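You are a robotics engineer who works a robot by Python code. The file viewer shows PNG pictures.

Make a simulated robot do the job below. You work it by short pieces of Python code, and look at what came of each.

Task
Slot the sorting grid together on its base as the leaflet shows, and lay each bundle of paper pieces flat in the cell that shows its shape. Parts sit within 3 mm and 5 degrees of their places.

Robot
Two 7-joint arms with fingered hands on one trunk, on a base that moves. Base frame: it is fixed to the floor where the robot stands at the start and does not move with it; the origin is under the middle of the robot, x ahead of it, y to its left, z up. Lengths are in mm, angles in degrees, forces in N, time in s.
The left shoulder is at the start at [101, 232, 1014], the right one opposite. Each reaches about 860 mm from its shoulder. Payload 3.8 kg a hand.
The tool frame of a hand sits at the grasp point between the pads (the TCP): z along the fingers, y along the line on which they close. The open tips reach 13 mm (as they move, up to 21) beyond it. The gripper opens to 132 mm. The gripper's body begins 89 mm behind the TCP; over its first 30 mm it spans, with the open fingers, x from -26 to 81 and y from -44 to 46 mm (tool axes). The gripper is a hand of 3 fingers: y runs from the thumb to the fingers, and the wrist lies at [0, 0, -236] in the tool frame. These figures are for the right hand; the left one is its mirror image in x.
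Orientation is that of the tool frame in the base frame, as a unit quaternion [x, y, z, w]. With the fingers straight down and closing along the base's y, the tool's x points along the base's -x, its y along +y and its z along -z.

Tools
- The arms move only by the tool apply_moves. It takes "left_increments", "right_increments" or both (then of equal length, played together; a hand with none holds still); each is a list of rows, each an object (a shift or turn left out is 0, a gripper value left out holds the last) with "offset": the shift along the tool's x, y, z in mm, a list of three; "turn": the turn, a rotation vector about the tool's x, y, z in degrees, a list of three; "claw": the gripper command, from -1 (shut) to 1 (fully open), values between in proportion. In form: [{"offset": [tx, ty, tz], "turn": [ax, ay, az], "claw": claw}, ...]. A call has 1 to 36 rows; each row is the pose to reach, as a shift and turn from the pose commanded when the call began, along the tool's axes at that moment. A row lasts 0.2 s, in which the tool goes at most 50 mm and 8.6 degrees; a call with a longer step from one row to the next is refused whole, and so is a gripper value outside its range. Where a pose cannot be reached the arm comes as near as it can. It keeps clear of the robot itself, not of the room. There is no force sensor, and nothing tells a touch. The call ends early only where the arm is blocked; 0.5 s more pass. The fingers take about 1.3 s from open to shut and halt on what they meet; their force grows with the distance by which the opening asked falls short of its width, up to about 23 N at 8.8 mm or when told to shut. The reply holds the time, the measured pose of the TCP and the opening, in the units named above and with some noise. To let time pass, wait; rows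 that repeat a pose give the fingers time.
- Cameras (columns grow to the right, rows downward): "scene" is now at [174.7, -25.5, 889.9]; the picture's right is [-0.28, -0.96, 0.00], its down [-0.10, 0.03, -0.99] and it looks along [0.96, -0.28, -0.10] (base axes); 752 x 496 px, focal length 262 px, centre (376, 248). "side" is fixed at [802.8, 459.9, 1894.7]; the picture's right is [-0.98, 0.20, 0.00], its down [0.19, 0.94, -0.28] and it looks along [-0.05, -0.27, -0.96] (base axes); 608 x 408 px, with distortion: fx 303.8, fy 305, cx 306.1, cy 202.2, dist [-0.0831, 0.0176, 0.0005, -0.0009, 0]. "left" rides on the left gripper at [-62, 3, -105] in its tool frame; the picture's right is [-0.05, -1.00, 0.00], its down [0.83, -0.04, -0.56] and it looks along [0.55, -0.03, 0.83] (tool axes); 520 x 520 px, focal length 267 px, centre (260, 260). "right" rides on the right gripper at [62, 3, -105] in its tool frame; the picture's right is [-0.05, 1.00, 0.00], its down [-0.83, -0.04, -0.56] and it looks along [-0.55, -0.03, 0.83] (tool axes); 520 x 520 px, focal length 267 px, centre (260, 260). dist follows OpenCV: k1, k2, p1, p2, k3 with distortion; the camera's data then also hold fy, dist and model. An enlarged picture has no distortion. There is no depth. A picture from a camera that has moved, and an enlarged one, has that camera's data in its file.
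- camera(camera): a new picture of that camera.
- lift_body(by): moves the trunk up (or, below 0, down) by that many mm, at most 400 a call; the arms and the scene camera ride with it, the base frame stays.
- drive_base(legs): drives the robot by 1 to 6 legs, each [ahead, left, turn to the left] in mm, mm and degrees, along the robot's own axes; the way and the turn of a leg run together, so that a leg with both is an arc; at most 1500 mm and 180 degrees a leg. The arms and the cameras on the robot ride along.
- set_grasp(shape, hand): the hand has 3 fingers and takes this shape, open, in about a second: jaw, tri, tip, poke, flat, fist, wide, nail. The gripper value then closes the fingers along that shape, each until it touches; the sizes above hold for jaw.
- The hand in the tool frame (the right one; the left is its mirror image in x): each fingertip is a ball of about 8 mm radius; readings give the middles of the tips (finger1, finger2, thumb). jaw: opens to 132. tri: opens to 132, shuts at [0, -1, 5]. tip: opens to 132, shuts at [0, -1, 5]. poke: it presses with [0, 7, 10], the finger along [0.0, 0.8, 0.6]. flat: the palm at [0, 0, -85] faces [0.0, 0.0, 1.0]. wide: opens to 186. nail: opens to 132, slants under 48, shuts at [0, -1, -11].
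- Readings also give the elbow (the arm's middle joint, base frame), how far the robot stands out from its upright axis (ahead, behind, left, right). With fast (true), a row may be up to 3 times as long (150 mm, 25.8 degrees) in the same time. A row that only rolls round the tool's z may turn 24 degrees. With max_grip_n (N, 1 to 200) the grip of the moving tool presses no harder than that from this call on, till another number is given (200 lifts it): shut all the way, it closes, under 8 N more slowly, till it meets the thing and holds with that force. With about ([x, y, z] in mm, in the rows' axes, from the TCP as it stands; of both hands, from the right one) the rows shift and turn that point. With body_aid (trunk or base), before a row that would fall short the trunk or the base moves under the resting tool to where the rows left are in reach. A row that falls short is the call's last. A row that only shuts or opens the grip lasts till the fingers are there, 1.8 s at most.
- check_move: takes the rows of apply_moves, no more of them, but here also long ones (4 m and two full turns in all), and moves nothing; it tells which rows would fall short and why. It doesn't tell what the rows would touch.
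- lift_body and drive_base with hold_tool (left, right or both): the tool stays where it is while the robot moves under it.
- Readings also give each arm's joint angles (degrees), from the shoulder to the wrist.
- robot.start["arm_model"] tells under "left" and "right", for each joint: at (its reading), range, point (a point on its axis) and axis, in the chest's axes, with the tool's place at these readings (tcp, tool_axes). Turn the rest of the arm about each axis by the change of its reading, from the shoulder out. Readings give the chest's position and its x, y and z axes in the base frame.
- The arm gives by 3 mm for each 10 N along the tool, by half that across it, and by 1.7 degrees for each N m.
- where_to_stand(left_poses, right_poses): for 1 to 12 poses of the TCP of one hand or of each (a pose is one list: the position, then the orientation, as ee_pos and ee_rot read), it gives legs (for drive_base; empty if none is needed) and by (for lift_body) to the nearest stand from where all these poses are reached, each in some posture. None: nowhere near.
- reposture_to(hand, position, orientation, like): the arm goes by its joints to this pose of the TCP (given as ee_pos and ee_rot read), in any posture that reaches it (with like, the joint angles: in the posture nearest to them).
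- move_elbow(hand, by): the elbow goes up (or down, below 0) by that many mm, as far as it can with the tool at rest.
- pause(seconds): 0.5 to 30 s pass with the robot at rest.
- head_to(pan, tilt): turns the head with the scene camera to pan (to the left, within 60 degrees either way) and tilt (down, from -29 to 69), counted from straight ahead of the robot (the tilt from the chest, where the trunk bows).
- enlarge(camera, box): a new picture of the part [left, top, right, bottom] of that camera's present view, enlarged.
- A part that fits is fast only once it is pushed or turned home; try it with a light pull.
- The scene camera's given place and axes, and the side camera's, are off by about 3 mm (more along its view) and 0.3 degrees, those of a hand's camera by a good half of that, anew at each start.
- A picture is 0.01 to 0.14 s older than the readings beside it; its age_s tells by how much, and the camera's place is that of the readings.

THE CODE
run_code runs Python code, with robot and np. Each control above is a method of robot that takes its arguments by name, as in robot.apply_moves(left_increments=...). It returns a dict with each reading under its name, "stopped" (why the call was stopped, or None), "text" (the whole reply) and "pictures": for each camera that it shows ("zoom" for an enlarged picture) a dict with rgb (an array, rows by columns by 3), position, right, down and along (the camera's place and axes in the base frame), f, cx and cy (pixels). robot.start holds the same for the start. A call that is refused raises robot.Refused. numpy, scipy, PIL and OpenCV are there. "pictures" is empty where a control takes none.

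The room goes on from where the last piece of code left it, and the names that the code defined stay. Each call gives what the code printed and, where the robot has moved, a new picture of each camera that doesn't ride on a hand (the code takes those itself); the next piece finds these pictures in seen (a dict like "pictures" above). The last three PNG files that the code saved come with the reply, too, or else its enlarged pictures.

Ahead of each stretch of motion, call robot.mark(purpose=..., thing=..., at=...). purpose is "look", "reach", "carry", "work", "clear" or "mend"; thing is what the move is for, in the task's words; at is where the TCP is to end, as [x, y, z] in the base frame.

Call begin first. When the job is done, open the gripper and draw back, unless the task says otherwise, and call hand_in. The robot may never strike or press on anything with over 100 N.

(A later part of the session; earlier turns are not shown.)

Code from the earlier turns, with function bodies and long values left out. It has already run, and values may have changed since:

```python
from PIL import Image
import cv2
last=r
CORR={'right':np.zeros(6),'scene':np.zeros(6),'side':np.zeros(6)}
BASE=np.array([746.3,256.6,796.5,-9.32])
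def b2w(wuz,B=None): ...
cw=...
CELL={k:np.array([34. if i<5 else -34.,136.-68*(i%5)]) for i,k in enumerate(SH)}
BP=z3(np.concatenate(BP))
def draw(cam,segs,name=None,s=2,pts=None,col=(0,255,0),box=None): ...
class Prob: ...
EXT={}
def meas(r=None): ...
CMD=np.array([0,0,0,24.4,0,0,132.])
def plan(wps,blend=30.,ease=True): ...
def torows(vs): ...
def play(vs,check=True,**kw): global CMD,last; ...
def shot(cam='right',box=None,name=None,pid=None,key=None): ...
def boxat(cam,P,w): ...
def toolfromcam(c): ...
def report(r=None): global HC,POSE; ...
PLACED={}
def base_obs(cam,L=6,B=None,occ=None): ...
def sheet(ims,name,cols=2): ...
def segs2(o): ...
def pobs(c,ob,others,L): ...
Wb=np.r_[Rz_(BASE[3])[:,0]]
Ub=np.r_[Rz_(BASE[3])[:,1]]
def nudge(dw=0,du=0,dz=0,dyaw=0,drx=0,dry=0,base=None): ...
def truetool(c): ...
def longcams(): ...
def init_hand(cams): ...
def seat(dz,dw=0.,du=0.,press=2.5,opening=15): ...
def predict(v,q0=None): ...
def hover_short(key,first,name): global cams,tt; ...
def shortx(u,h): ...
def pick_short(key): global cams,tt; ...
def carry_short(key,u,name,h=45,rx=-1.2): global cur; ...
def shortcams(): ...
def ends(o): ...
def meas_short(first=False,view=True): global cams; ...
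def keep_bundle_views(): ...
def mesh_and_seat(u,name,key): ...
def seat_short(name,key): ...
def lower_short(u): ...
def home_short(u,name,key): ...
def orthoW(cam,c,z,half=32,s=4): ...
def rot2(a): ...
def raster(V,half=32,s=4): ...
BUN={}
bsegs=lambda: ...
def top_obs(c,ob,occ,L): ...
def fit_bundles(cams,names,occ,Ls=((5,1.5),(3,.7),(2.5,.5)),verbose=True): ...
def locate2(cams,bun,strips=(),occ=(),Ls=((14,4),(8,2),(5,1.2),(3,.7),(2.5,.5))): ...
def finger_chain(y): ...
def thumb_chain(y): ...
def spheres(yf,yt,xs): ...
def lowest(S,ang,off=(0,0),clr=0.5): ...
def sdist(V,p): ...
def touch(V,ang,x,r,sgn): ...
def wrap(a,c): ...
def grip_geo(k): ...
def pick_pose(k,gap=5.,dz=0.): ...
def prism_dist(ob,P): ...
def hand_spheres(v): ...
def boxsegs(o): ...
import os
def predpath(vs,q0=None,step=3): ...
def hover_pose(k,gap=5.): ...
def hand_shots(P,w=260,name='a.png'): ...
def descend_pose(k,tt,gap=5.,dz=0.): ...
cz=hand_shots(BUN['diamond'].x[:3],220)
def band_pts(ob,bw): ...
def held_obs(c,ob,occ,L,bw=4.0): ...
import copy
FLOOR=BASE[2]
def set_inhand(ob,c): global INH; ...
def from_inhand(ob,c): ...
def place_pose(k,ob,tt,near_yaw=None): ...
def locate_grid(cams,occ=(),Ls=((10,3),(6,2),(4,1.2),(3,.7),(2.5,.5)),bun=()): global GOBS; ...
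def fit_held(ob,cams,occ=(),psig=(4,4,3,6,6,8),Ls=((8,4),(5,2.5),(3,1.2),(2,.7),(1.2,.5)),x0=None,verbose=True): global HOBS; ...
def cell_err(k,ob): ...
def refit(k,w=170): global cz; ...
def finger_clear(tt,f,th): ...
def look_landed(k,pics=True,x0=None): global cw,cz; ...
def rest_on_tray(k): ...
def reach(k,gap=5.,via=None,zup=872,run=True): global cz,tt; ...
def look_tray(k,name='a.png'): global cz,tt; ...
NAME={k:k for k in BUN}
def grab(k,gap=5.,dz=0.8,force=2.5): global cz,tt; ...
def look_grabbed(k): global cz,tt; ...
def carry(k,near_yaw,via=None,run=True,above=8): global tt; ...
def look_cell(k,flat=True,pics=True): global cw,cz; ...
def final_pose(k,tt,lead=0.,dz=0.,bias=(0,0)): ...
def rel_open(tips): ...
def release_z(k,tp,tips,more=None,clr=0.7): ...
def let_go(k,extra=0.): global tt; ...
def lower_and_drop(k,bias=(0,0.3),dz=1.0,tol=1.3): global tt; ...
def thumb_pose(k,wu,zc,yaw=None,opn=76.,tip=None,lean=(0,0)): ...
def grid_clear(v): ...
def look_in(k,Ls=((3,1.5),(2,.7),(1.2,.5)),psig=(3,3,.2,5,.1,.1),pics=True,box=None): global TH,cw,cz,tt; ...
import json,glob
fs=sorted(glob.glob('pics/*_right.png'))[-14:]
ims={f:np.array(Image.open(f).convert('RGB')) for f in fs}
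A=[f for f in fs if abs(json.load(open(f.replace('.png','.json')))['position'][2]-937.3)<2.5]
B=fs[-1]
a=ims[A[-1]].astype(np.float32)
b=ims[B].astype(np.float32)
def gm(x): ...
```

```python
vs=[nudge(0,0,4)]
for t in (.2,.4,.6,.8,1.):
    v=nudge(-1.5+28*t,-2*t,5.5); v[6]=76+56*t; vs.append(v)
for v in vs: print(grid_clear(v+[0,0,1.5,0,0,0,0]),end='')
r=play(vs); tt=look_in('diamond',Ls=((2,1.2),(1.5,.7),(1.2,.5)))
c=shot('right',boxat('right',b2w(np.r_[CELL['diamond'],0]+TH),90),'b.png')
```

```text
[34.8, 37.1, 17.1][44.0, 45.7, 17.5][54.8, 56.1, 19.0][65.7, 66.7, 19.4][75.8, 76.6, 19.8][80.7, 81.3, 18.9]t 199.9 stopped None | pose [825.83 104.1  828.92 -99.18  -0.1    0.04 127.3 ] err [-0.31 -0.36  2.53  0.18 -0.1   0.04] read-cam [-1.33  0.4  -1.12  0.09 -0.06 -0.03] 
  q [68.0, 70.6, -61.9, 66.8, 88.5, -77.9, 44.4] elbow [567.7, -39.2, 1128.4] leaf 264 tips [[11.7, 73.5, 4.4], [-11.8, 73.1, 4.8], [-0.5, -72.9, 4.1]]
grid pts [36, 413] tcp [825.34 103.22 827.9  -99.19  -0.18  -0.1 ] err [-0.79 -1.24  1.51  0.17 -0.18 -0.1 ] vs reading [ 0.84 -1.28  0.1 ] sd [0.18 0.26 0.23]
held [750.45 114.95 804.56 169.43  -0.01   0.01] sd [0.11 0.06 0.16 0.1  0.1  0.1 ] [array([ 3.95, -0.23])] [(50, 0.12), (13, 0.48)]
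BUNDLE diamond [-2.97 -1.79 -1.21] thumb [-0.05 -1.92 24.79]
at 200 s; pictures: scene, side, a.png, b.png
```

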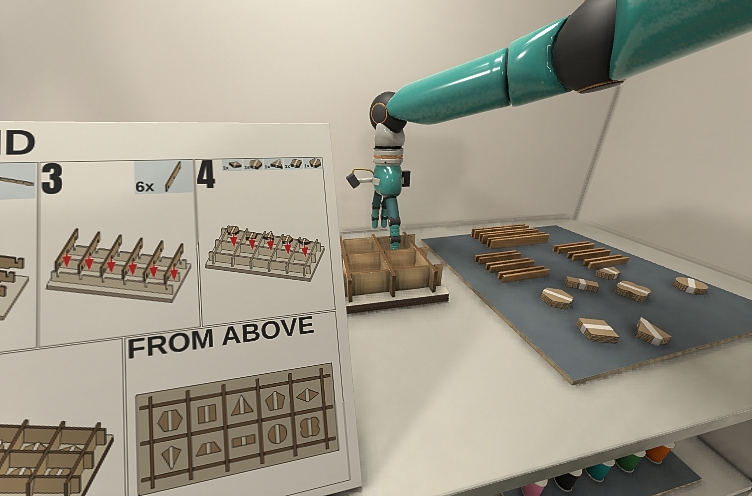

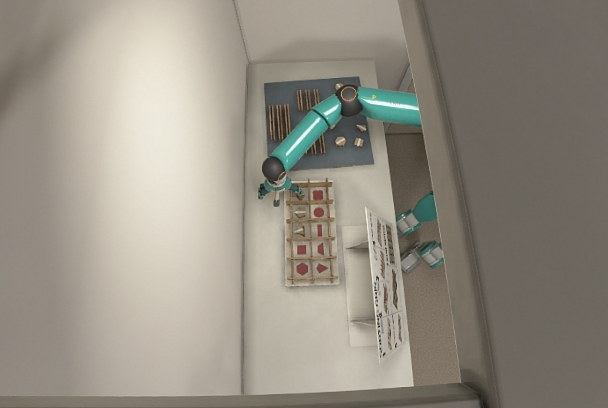

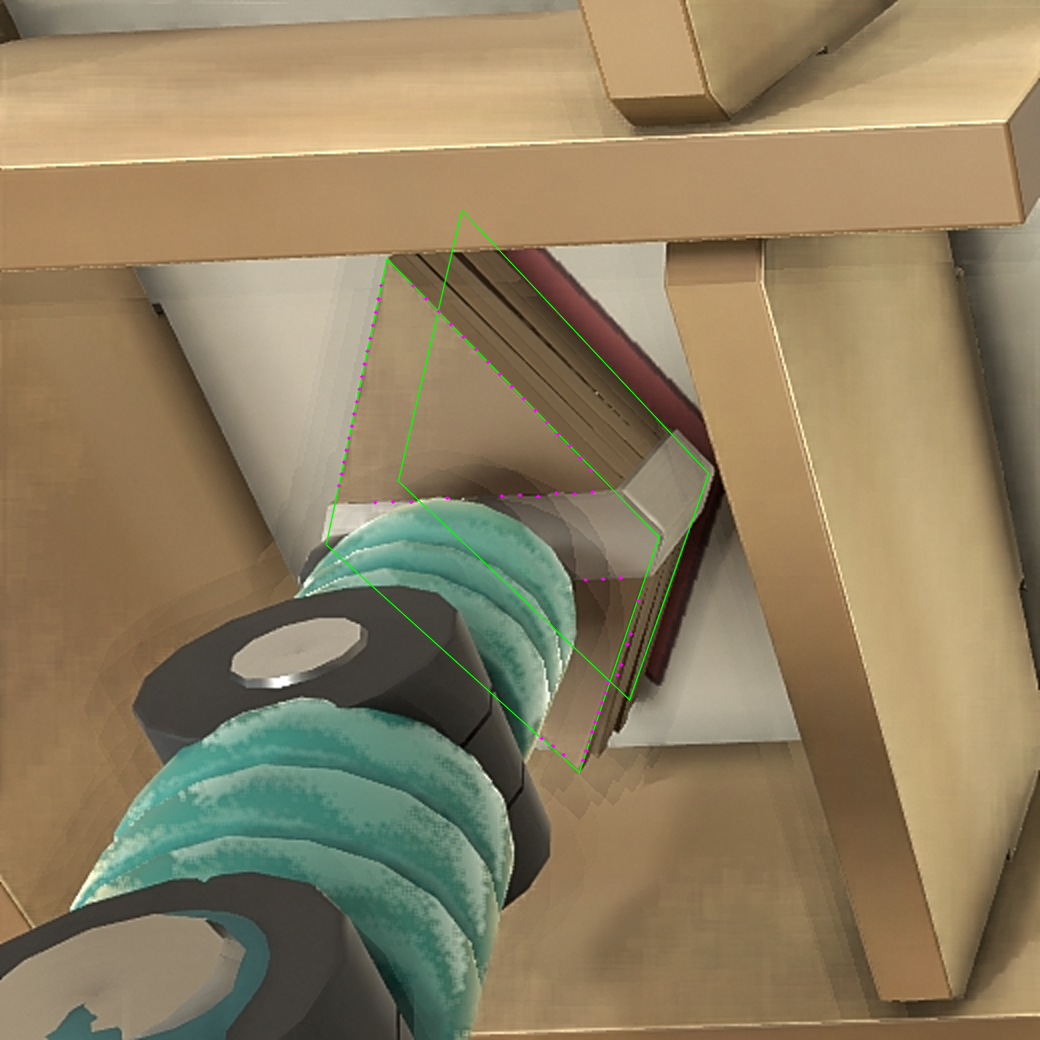

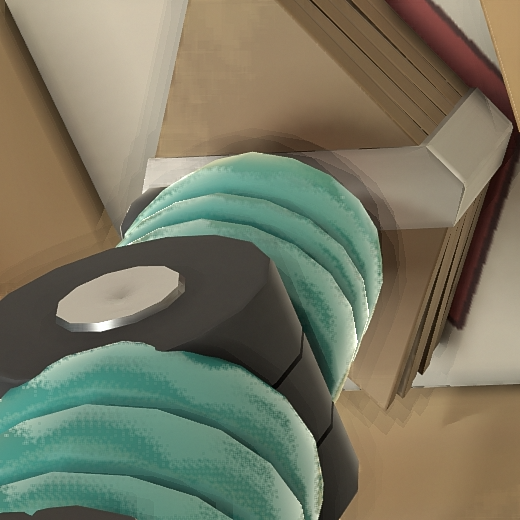

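```python
v1=nudge(-1,0,-3.5); v2=nudge(-1,0,-5.6); v3=nudge(1.2,1.2,-5.6); v4=nudge(3.4,2.4,-5.6)
r=play([v1,v2,v3,v4])
def track(k,cands,**kw):
    """try several starts, keep the one that has most points with small residuals"""
    ob=BUN[k]; x0=ob.x.copy(); look_in(k,Ls=((1.2,.5),),pics=False); best=None
    for d in cands:
        o=copy.deepcopy(ob); o.x=x0.copy(); o.x[:3]+=d[0]*Wb+d[1]*Ub; o.x[3]+=d[2]; o.x[2]=FLOOR+6
        pb=fit_held(o,[cz],occ=list(PLACED.values()),psig=(3,3,.15,5,.1,.1),Ls=((2,1.2),(1.5,.7),(1.2,.5)),verbose=False)
        ob_=held_obs(cz,o,list(PLACED.values()),0.8); R,t=o.RT()
        sc=(np.abs(np.sum((cz.proj(ob_['Pl']@R.T+t)-ob_['m'])*ob_['n'],1))<0.8).sum()+2*(np.abs(np.sum((cz.proj(ob_['B'][:,:3]@R.T+t)-ob_['mb'])*ob_['nb'],1))<1.5).sum()
        if best is None or sc>best[0]: best=(sc,o.x.copy(),HOBS[0].copy())
    ob.x=best[1]; print('TRACKED',k,cell_err(k,ob)[[0,1,3]],'score',best[0],'thumb',TH); draw(cz,ob.segs(),'a.png',s=2,pts=best[2])
track('diamond',[(3*t,1.8*t,0) for t in (0,.3,.6,.9,1.2,1.5)])
```

```text
t 201.2 stopped None | pose [828.7  105.15 822.84 -99.23  -0.18   0.02 131.2 ] err [-1.18 -1.13  2.04  0.12 -0.18  0.02] read-cam [ 1.8   0.85 -0.24  0.15  0.09 -0.1 ] 
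  q [68.2, 69.2, -62.0, 64.6, 88.2, -77.8, 43.5] elbow [571.0, -32.0, 1120.9] leaf 262 tips [[11.9, 73.6, 4.7], [-12.6, 72.9, 4.9], [0.4, -75.1, 3.8]]
grid pts [19, 162] tcp [826.02 105.31 818.21 -99.28   0.08   0.12] err [-3.86 -0.97 -2.59  0.08  0.08  0.12] vs reading [-4.48 -0.69 -4.39] sd [0.28 0.24 0.35]
held [750.71 114.51 804.74 169.39  -0.04   0.02] sd [0.15 0.14 0.2  0.3  0.1  0.1 ] [] [(8, 0.15)]
BUNDLE diamond [-2.65 -2.18 -1.25] thumb [-1.94  1.28 15.72]
TRACKED diamond [ 0.67  0.83 -0.9 ] score 27 thumb [-1.94  1.28 15.72]
at 201 s; pictures: scene, side, a.png
```

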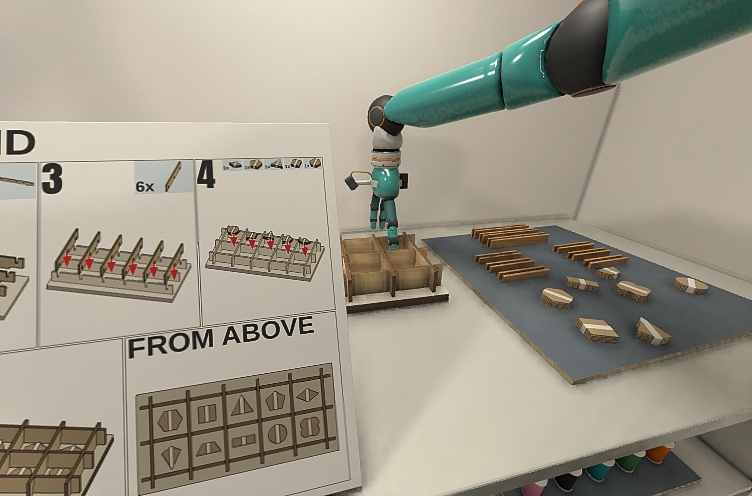

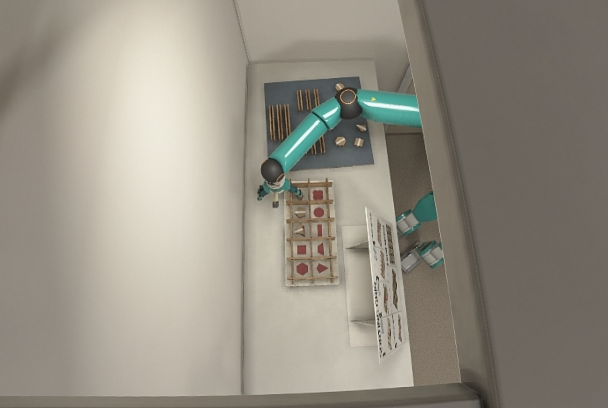

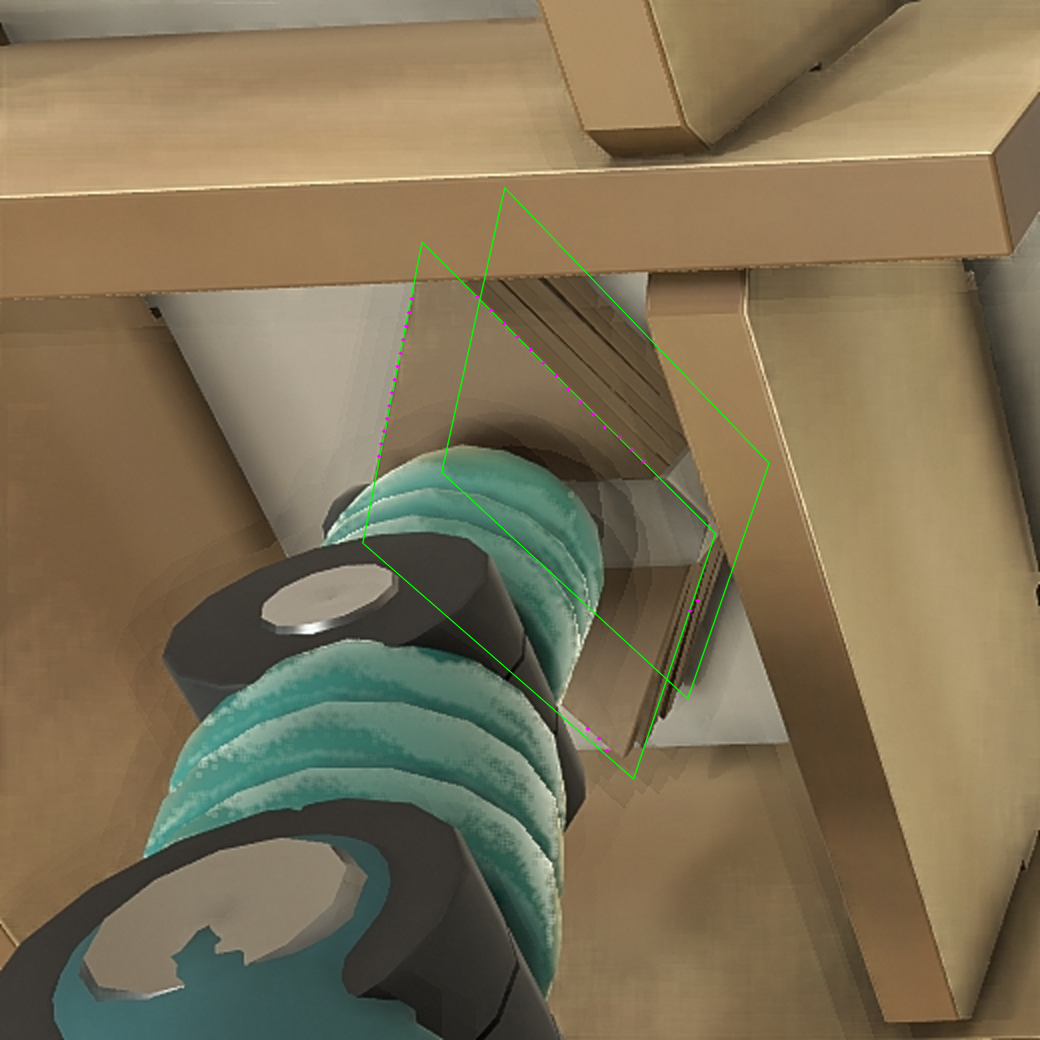

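```python
def locate_grid(cams,occ=(),Ls=((10,3),(6,2),(4,1.2),(3,.7),(2.5,.5)),bun=(),verbose=True):
    c0=cams[0]; m=meas(); R,p=toolfromcam(c0); global GOBS
    p0=(CMD[:3]+[-0.2,-0.6,1.6]+m[:3]+[0.2,-1.2,0]+p+[0.7,0,-0.6])/3
    E=np.r_[c0.R0.T@(p0-p),0,0,0]; E0=E.copy()
    strips=list(PLACED.values())
    for c in cams: c.extra=E
    few=sum(len(base_obs(c,L=6,occ=strips+list(occ))['idx']) for c in cams)<110
    if few: Ls=((6,2),(5,1.5),(4,1.2),(3,.7),(2.5,.5))
    for L,rob in Ls:
        for c in cams: c.extra=E
        pb=Prob(); pb.add('E',E,E0,np.r_[[1.2]*3,[.15]*3]); n=[0,0]; GOBS=[]
        for i,c in enumerate(cams):
            o=base_obs(c,L=L,occ=strips+list(occ)); ms=[]; pb.add('dl%d'%i,[0.5],[0.5],[0.5]); pb.add('ds%d'%i,[0],None,[0.2])
            if len(o['idx'])>5 and (not few or L<=3):
                n[0]+=len(o['idx']); ms.append(o['m'])
                pb.term(lambda E,dl,c=c,o=o:np.sum((c.proj(b2w(BP[o['idx']],BASE),CORR[c.kind]+E)-o['m'])*o['n'],1)+dl,['E','dl%d'%i],rob,min(1,(60/len(o['idx']))**.5)/0.4)
            if L<=4 or few:
                for ob in strips:
                    o=pobs(c,ob,[j for j in strips if j is not ob]+list(occ),L)
                    if len(o['idx'])<4: continue
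                    R,t=ob.RT(); P=o['Pl']@R.T+t; n[1]+=len(P); ms.append(o['m'])
                    pb.term(lambda E,ds,c=c,o=o,P=P:np.sum((c.proj(P,CORR[c.kind]+E)-o['m'])*o['n'],1)+ds*o['sil'],['E','ds%d'%i],rob,min(1,(10/len(P))**.5)/0.8)
            GOBS.append(np.concatenate(ms) if ms else np.zeros((0,2)))
        E=pb.solve(3)['E']
    for c in cams: c.extra=E
    EXT[c0.pid]=E; HC.extra=E; tt=truetool(c0); print('grid pts',n,'tcp',tt,'err',tt-CMD[:6],'vs reading',(tt-m[:6])[:3],'sd',pb.sd['E'][:3]); return tt
BUN['diamond'].x[:]=[750.5,114.85,804.8,169.7,0,0]
track('diamond',[(3*t,1.8*t,0) for t in (0.3,.6,.9,1.2,1.5)])
draw(cw,sum([s.segs() for s in PLACED.values()],[]),'b.png',s=2,pts=GOBS[0]);
```

```text
grid pts [18, 402] tcp [829.56 105.67 822.97 -99.23  -0.14  -0.02] err [-0.32 -0.61  2.17  0.12 -0.14 -0.02] vs reading [-0.94 -0.33  0.37] sd [0.18 0.26 0.23]
held [750.35 114.8  804.8  167.84  -0.    -0.  ] sd [0.15 0.16 0.2  0.89 0.1  0.1 ] [] [(8, 0.15)]
BUNDLE diamond [-3.04 -1.96 -2.8 ] thumb [ 1.51  2.15 20.19]
TRACKED diamond [ 0.98  0.19 -1.5 ] score 48 thumb [ 1.51  2.15 20.19]
at 201 s; pictures: a.png, b.png
```

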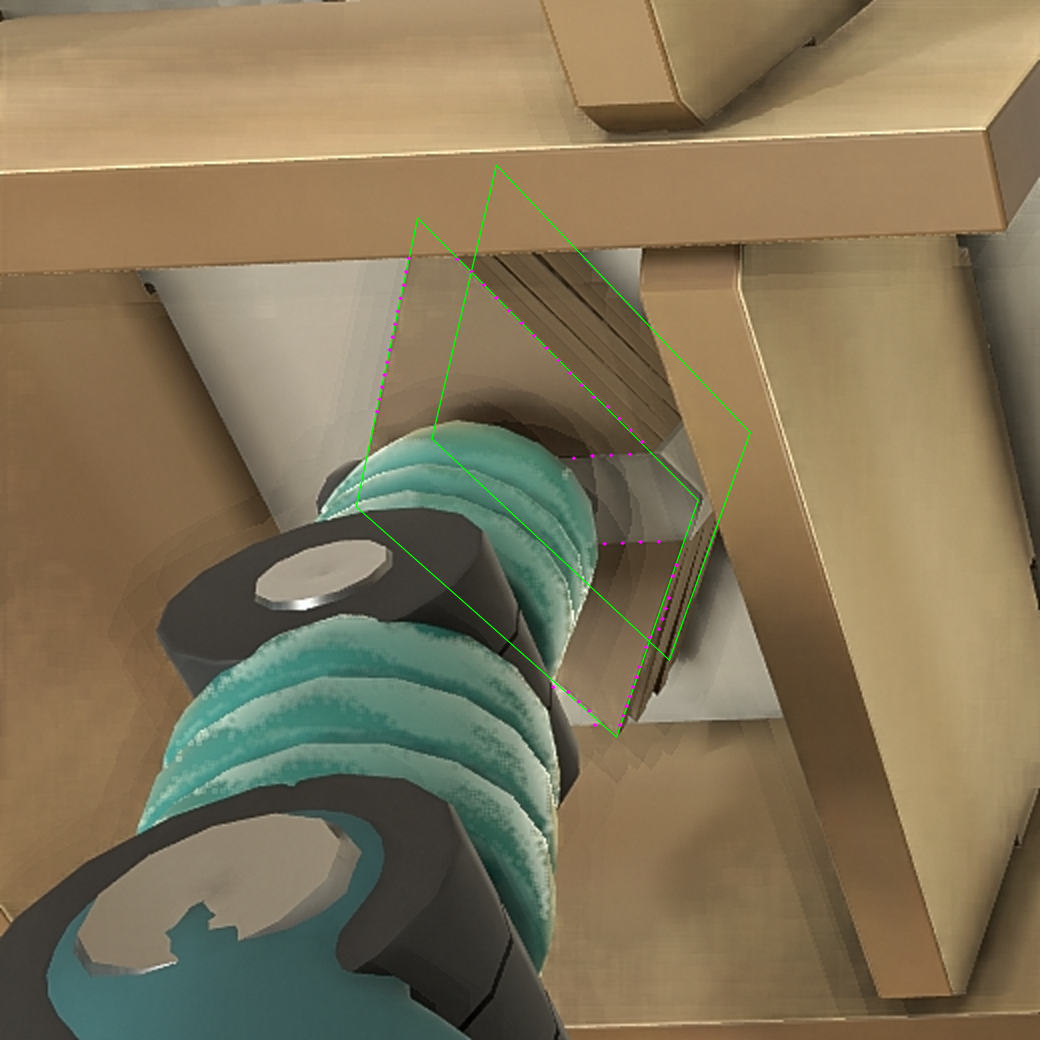

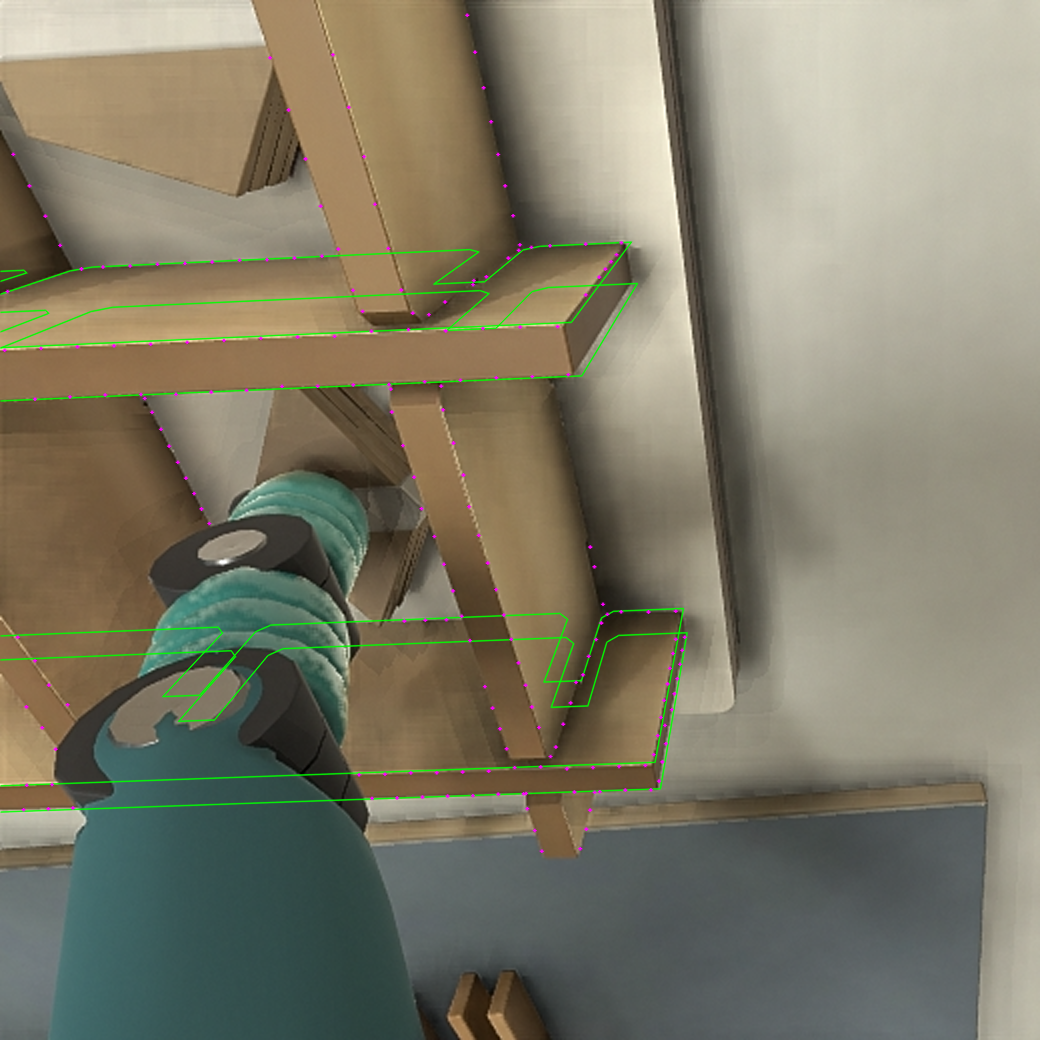

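```python
def reach(k,gap=5.,via=None,zup=872,run=True,back=(0,0),yaw=None):
    global tt,cz
    hv=hover_pose(k,gap); hv[3]=wrap(hv[3],CMD[3] if yaw is None else yaw)
    up=nudge(back[0],back[1]); up[2]=zup; w2=hv.copy(); w2[2]=868
    vs=plan([(up,20,12)]+([(via,47,100)] if via is not None else [])+[(w2,47,40),(hv,22)]); print(len(vs),'rows',hv)
    D=np.array([CMD]+vs); cl=min(min(grid_clear(D[i]*(1-t)+D[i+1]*t+[0,0,1.5,0,0,0,0])) for i in range(min(9,len(vs))) for t in (.5,1)); print('clear of the grid',cl)
    if not run: predpath(vs); print(robot.check_move(right_increments=torows(vs))['text']); return vs
    assert cl>0.5
    robot.mark(purpose='reach',thing=NAME[k]+' bundle of paper pieces',at=pick_pose(k,gap)[:3].round(1).tolist())
    r=play(vs)
    if r is None: return
    return look_tray(k)
vs=reach('square',run=False,back=(-2,0),zup=876)
```

```text
14 rows [478.53 -57.47 822.   -30.37   0.     0.    42.  ]
clear of the grid 16.4
0 [829. 106. 834. -99.] q [ 69.  70. -62.  66.  89. -79.  44.] e 0.0 elb [ 573.  -36. 1129.] [np.float64(292.0), np.float64(264.0), np.float64(293.0)]
3 [792.  90. 875. -92.] q [ 67.  80. -60.  81.  92. -80.  43.] e 0.0 elb [ 550.  -78. 1161.] [np.float64(324.0), np.float64(275.0), np.float64(273.0)]
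6 [670.  33. 872. -68.] q [ 55. 104. -62. 112.  96. -65.  27.] e 0.0 elb [ 469. -151. 1231.] [np.float64(360.0), np.float64(257.0), np.float64(249.0)]
9 [548. -25. 870. -44.] q [ 48. 126. -74. 133.  94. -45.   2.] e 0.0 elb [ 385. -161. 1316.] [np.float64(361.0), np.float64(299.0), np.float64(293.0)]
12 [479. -57. 833. -30.] q [ 42. 129. -87. 139.  77. -30.  -5.] e 0.0 elb [ 372. -158. 1330.] [np.float64(362.0), np.float64(341.0), np.float64(336.0)]
13 [479. -57. 822. -30.] q [ 42. 127. -88. 139.  74. -30.  -2.] e 0.0 elb [ 379. -161. 1321.] [np.float64(362.0), np.float64(340.0), np.float64(336.0)]
every row is in reach
right fingertips at the last pose, as now bent (base frame): [[505.0, 12.0, 819.0], [526.0, 0.0, 819.0], [441.0, -122.0, 820.0]]
at 201 s; pictures: scene, side
```

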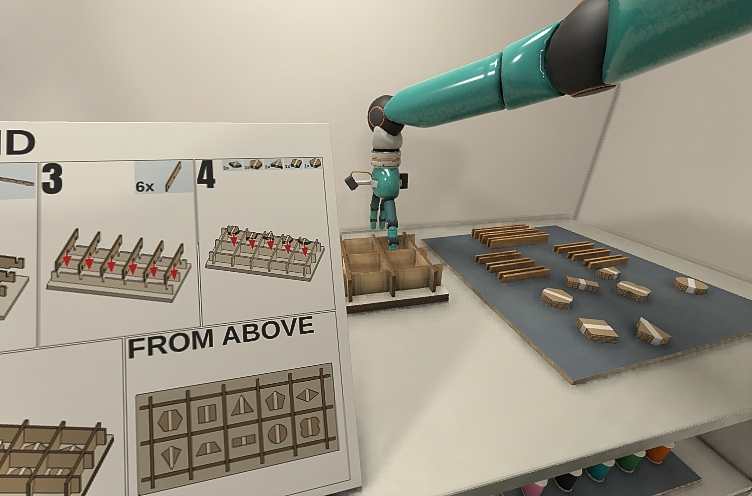

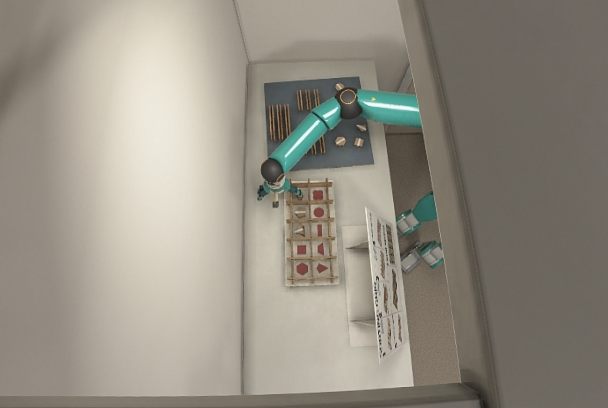

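```python
tt=reach('square',back=(-2,0),zup=876); print(pick_pose('square'))
```

```text
14 rows [478.53 -57.47 822.   -30.37   0.     0.    42.  ]
clear of the grid 16.4
t 204.5 stopped None | pose [479.35 -58.54 825.85 -30.24  -0.05   0.2   40.6 ] err [ 0.82 -1.07  3.85  0.13 -0.05  0.2 ] read-cam [-0.45  1.24 -0.75  0.11 -0.14 -0.03] 
  q [39.0, 127.7, -85.1, 138.4, 75.7, -28.8, -3.6] elbow [378.7, -156.8, 1325.0] leaf 341 tips [[12.3, 29.2, 4.9], [-11.6, 27.7, 4.1], [0.1, -28.4, 3.8]]
located 132 pts; tcp [479.88 -58.43 824.83 -30.23  -0.14   0.17] err [ 1.35 -0.96  2.83  0.14 -0.14  0.17] vs reading [ 0.98 -1.13 -0.27] sd [0.27 0.27 0.14]
held [478.81 -58.24 794.79  59.88  -0.     0.01] sd [0.03 0.03 0.05 0.13 0.05 0.05] [array([4.02, 0.02])] [(80, 0.13), (38, 0.46)]
refit by [-0.02  0.02  0.    0.25]
[478.81 -58.24 802.65 -30.12   0.     0.    42.  ]
at 204 s; pictures: scene, side, a.png
```

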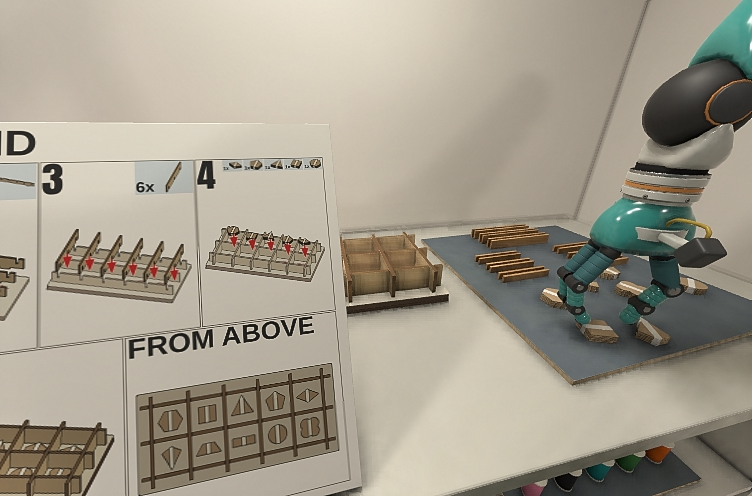

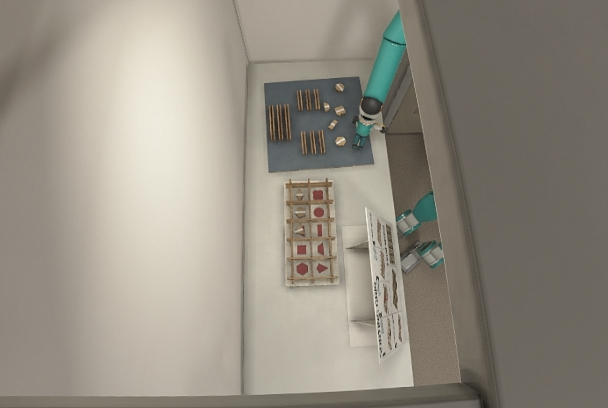

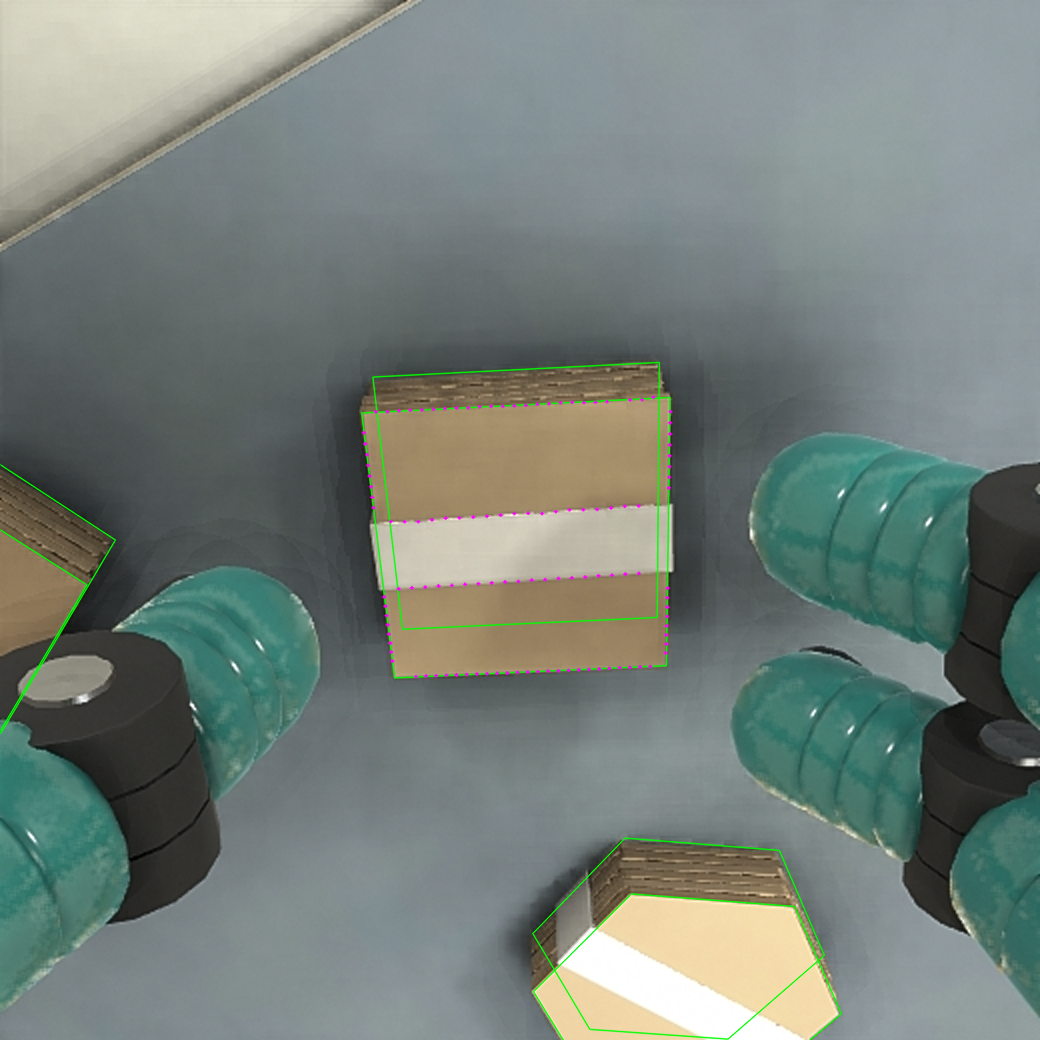

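```python
c=shot('scene',[550,275,680,361],'b.png')
tt=grab('square')
```

```text
t 206.5 stopped None | pose [477.62 -57.56 803.96 -30.27  -0.06   0.28  30.6 ] err [ 0.15 -0.29  3.34 -0.   -0.06  0.28] read-cam [ 1.18  0.26 -1.16  0.14 -0.13 -0.11] 
  q [38.2, 123.6, -86.7, 136.8, 68.5, -28.1, 2.5] elbow [396.0, -162.1, 1309.0] leaf 340 tips [[11.7, 23.2, 5.2], [-11.4, 23.4, 5.1], [0.3, -22.6, 3.0]]
located 50 pts; tcp [478.67 -58.73 803.36 -30.31  -0.06   0.25] err [ 1.21 -1.46  2.74 -0.04 -0.06  0.25] vs reading [-0.13 -1.43  0.56] sd [0.41 0.34 0.23]
held [478.48 -58.61 795.58  59.75  -0.29   1.59] sd [0.2  0.18 0.41 0.23 0.42 0.49] [array([4.03, 0.02])] [(59, 0.14), (38, 0.6)]
held [478.59 -58.42 795.53  60.51  -0.1    0.03] sd [0.07 0.08 0.15 0.14 0.09 0.1 ] [array([4.03, 0.02])] [(58, 0.17), (38, 0.68)]
moved by [-0.22 -0.18  0.74  0.63]
at 207 s; pictures: scene, side, b.png, a.png
```

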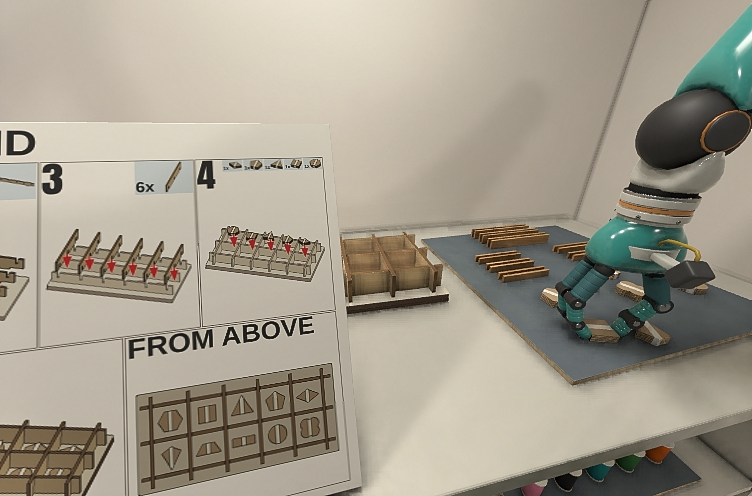

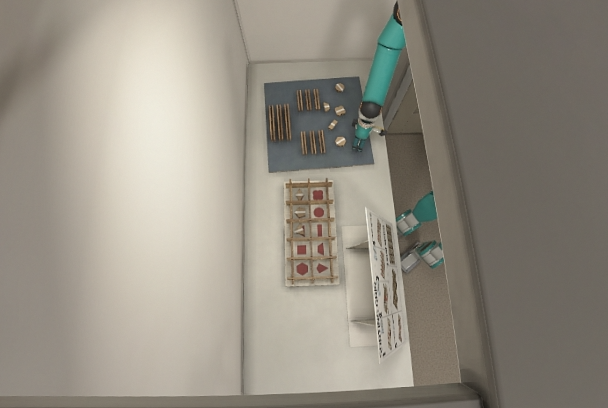

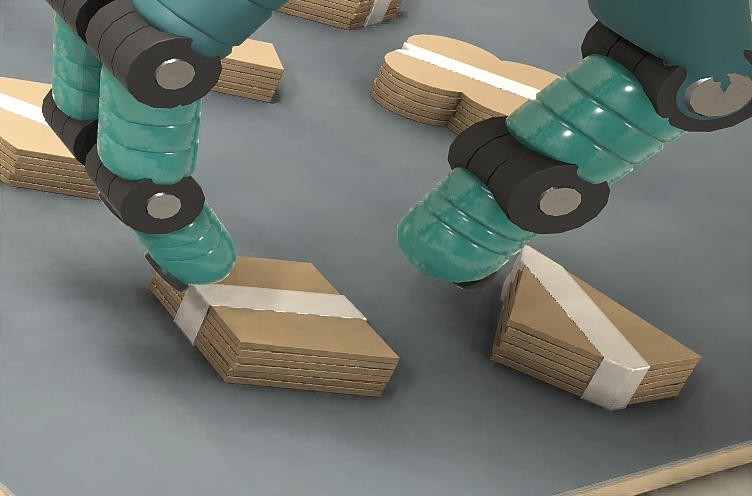

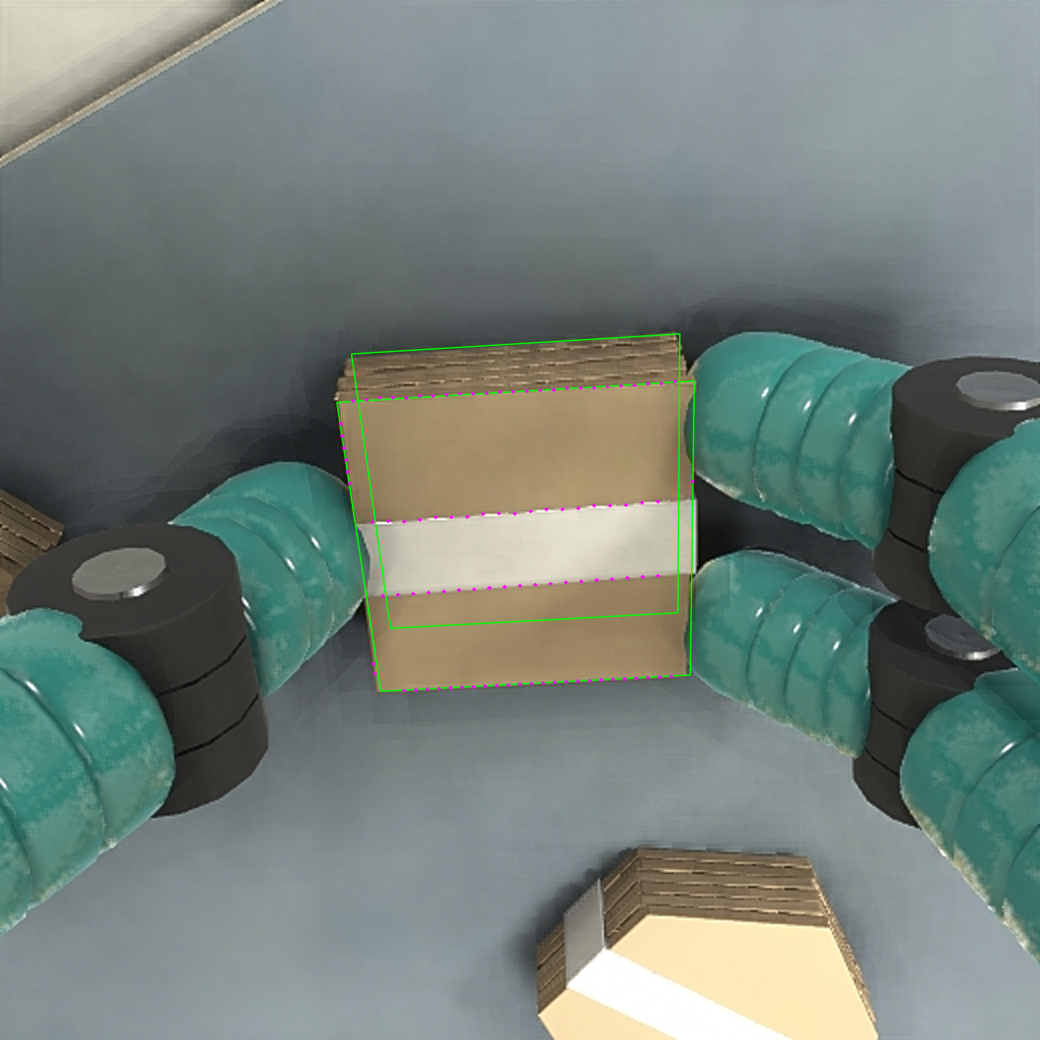

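```python
tt=carry('square',-99,via=np.r_[b2w(np.array([10,-150,0.]))[:2],874,-70,0,0,0])
```

```text
[ 786.58  317.34  803.36 -100.18   -0.06    0.25] release tcp z 852.1 bottom over floor 39.4
16 rows
least height over the walls 20.5
t 210.1 stopped None | pose [ 783.48  317.49  860.74 -100.29    0.2    -0.05   29.7 ] err [-2.8  -0.65  2.68 -0.11  0.2  -0.05] read-cam [ 1.12 -0.59 -0.44  0.06 -0.04  0.04] 
  q [79.6, 50.0, -61.0, 68.0, 80.2, -87.8, 68.1] elbow [604.0, 82.1, 1114.0] leaf 143 tips [[11.7, 23.2, 5.2], [-11.4, 22.4, 5.3], [0.3, -22.6, 3.0]]
grid pts [282, 1204] tcp [ 785.21  316.28  860.16 -100.22    0.21   -0.23] err [-1.07 -1.86  2.1  -0.04  0.21 -0.23] vs reading [ 0.61 -0.62 -0.14] sd [0.2  0.13 0.08]
rigid    [-1.22 -1.33 47.54 -0.04 -0.58  0.3 ]
free     [-1.28 -1.   47.87 -0.42 -3.46 -0.36]
held [785.33 316.37 852.53  -9.95  -0.08   0.02] sd [0.06 0.08 0.13 0.14 0.09 0.1 ] [array([4.05, 0.1 ])] [(46, 0.23), (38, 0.8)]
measured [-1.3  -1.38 47.73 -0.6  -0.08  0.02]
at 210 s; pictures: scene, side, a.png, b.png
```

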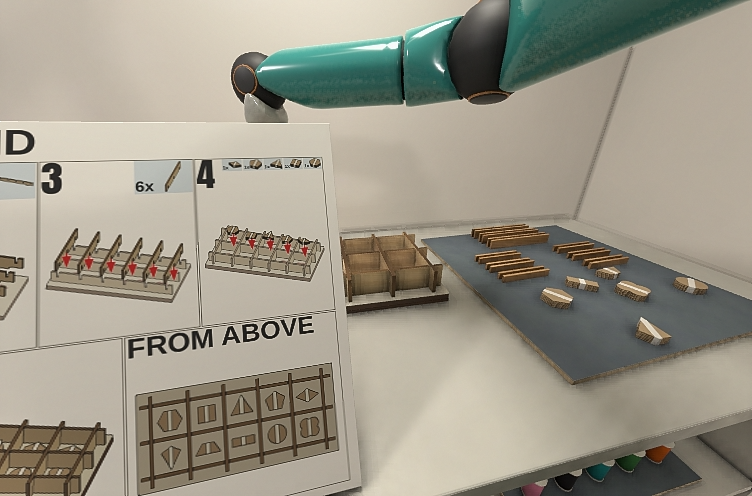

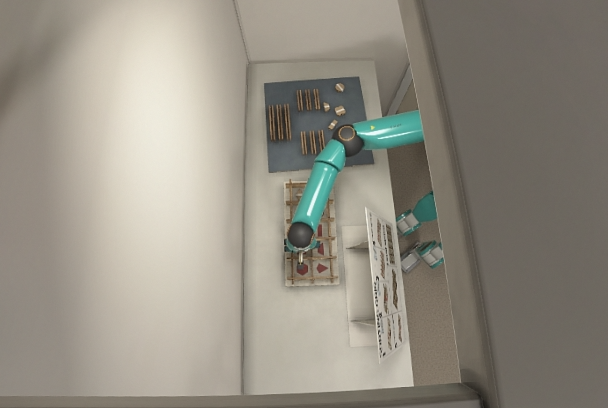

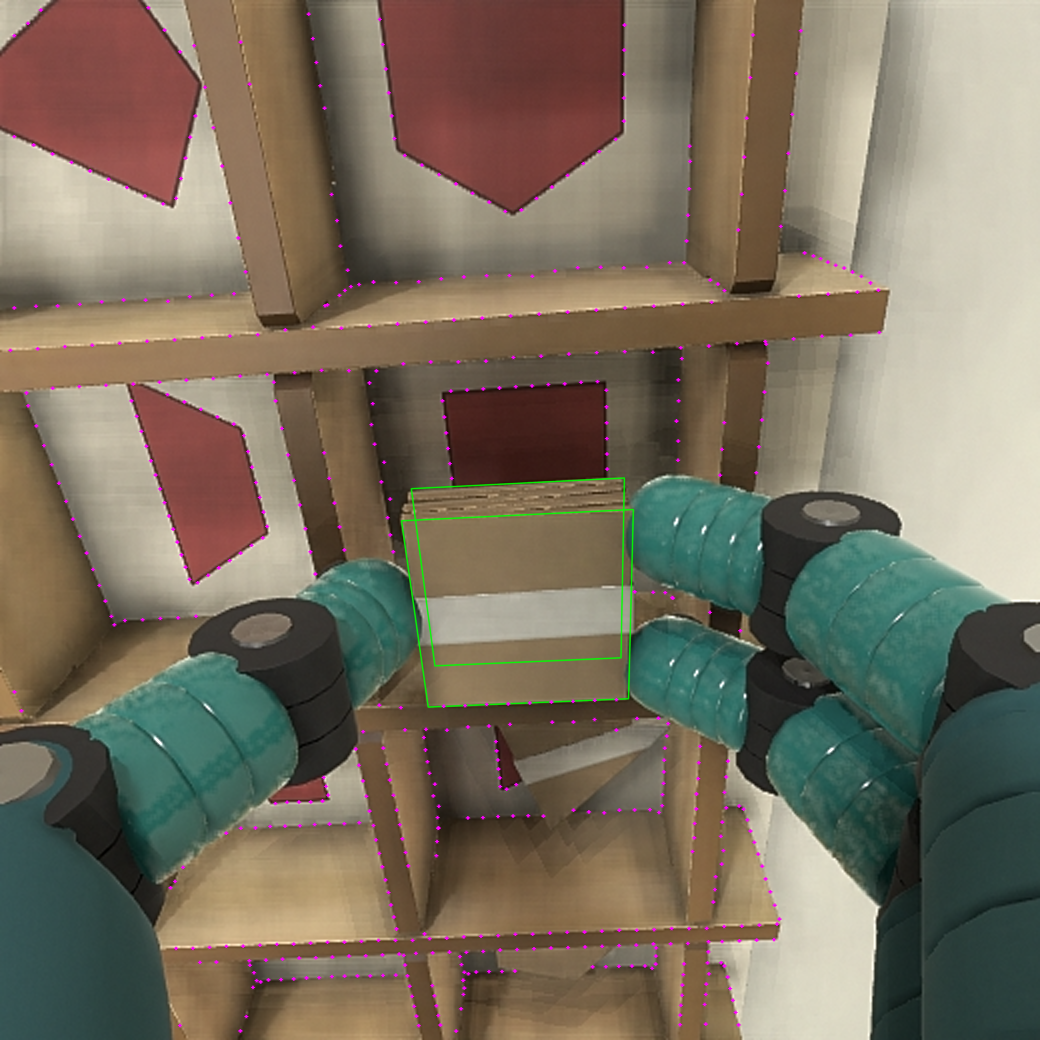

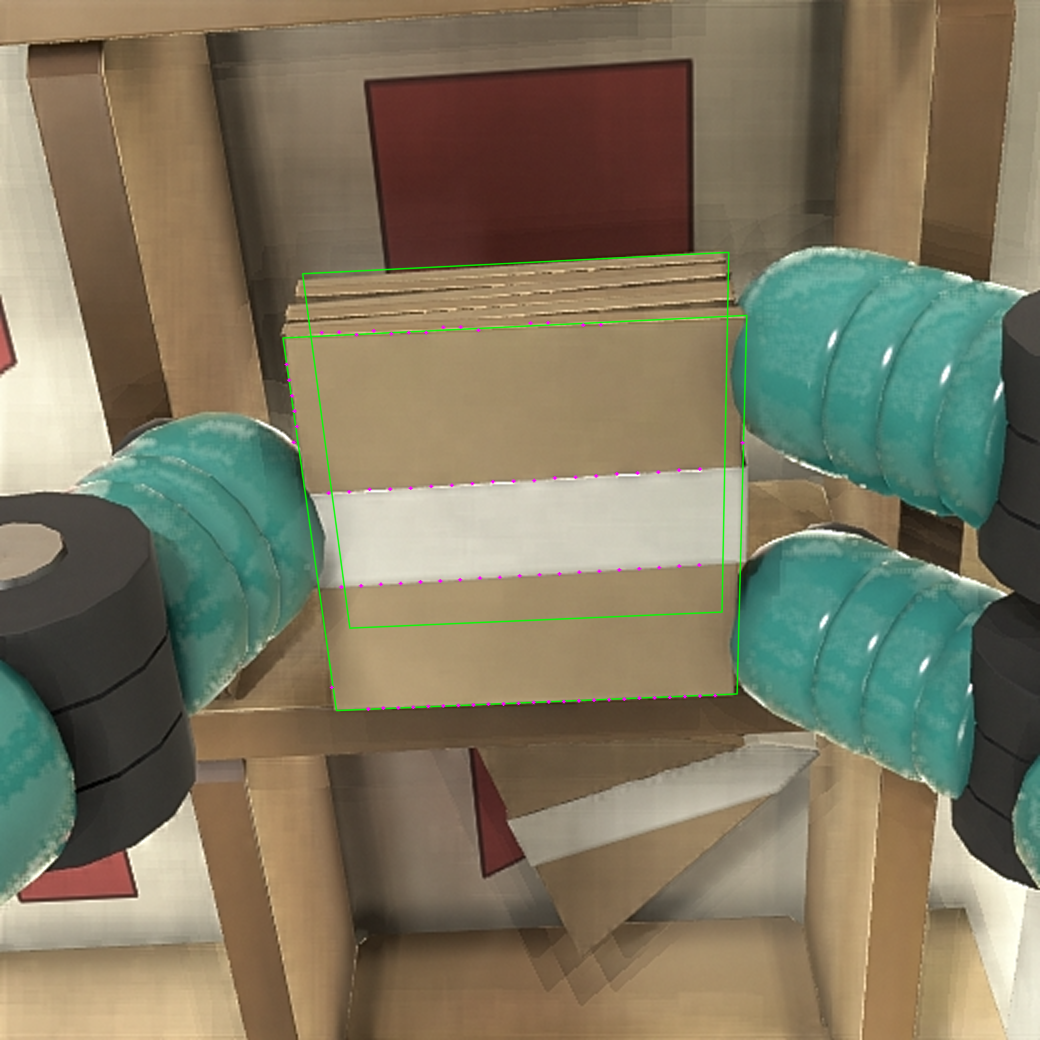

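```python
lower_and_drop('square',bias=(0,0.6),dz=1.3)
```

```text
to [788.38 319.19 850.93 -99.58   0.     0.     0.  ] bottom over floor 40.6
t 211.0 stopped None | pose [786.2  318.07 853.54 -99.78   0.21  -0.05  29.7 ] err [-2.18 -1.12  2.61 -0.2   0.21 -0.05] read-cam [ 1.1   0.73 -0.04  0.13 -0.13 -0.04] 
  q [79.3, 49.2, -61.2, 66.7, 79.8, -87.1, 66.8] elbow [600.1, 86.9, 1113.8] leaf 139 tips [[11.7, 23.2, 5.2], [-11.4, 22.4, 5.3], [0.3, -22.6, 3.0]]
grid pts [282, 1121] tcp [787.67 317.24 852.85 -99.68   0.15  -0.22] err [-0.71 -1.95  1.92 -0.09  0.15 -0.22] vs reading [ 0.37 -1.56 -0.65] sd [0.18 0.12 0.08]
rigid    [ 0.98 -0.04 40.42 -0.05 -0.06 -0.05]
free     [ 2.   -0.03 40.13  4.24 -2.93 -6.41]
held [788.19 317.65 845.69  -8.86  -0.12  -0.03] sd [0.07 0.08 0.14 0.15 0.09 0.1 ] [array([ 4.03, -0.  ])] [(44, 0.52), (38, 0.39)]
measured [ 1.31  0.35 40.9   0.5  -0.12 -0.03]
clear at release [1.7, 1.8, 2.3] off aim [0.71 0.35]
t 212.1 stopped None | pose [786.33 318.09 853.52 -99.78   0.2   -0.04  38.  ] err [-2.05 -1.1   2.6  -0.2   0.2  -0.04] read-cam [ 1.07  0.71 -0.12  0.13 -0.12 -0.05] 
  q [79.3, 49.3, -61.2, 66.7, 79.8, -87.0, 66.8] elbow [600.1, 86.9, 1113.8] leaf 140 tips [[11.7, 27.0, 4.5], [-12.2, 26.8, 5.4], [-0.1, -28.2, 4.0]]
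grid pts [264, 1118] tcp [787.74 317.22 852.72 -99.68   0.16  -0.23] err [-0.64 -1.97  1.8  -0.1   0.16 -0.23] vs reading [ 0.34 -1.58 -0.68] sd [0.17 0.12 0.07]
held [787.7  318.61 804.62  -8.65   0.06   0.04] sd [0.04 0.06 0.14 0.13 0.09 0.1 ] [array([ 4.  , -0.01])] [(75, 0.47), (38, 0.69)]
LANDED square [ 0.67  1.21 -0.18  0.71  0.06  0.04]
drift in tool x,y, yaw [ 1.01 -0.54  0.21] [[11.7, 23.2, 5.2], [-11.4, 22.4, 5.3], [0.3, -22.6, 3.0]] -> [[11.7, 27.0, 4.5], [-12.2, 26.8, 5.4], [-0.1, -28.2, 4.0]]
at 212 s; pictures: scene, side, a.png, b.png
```

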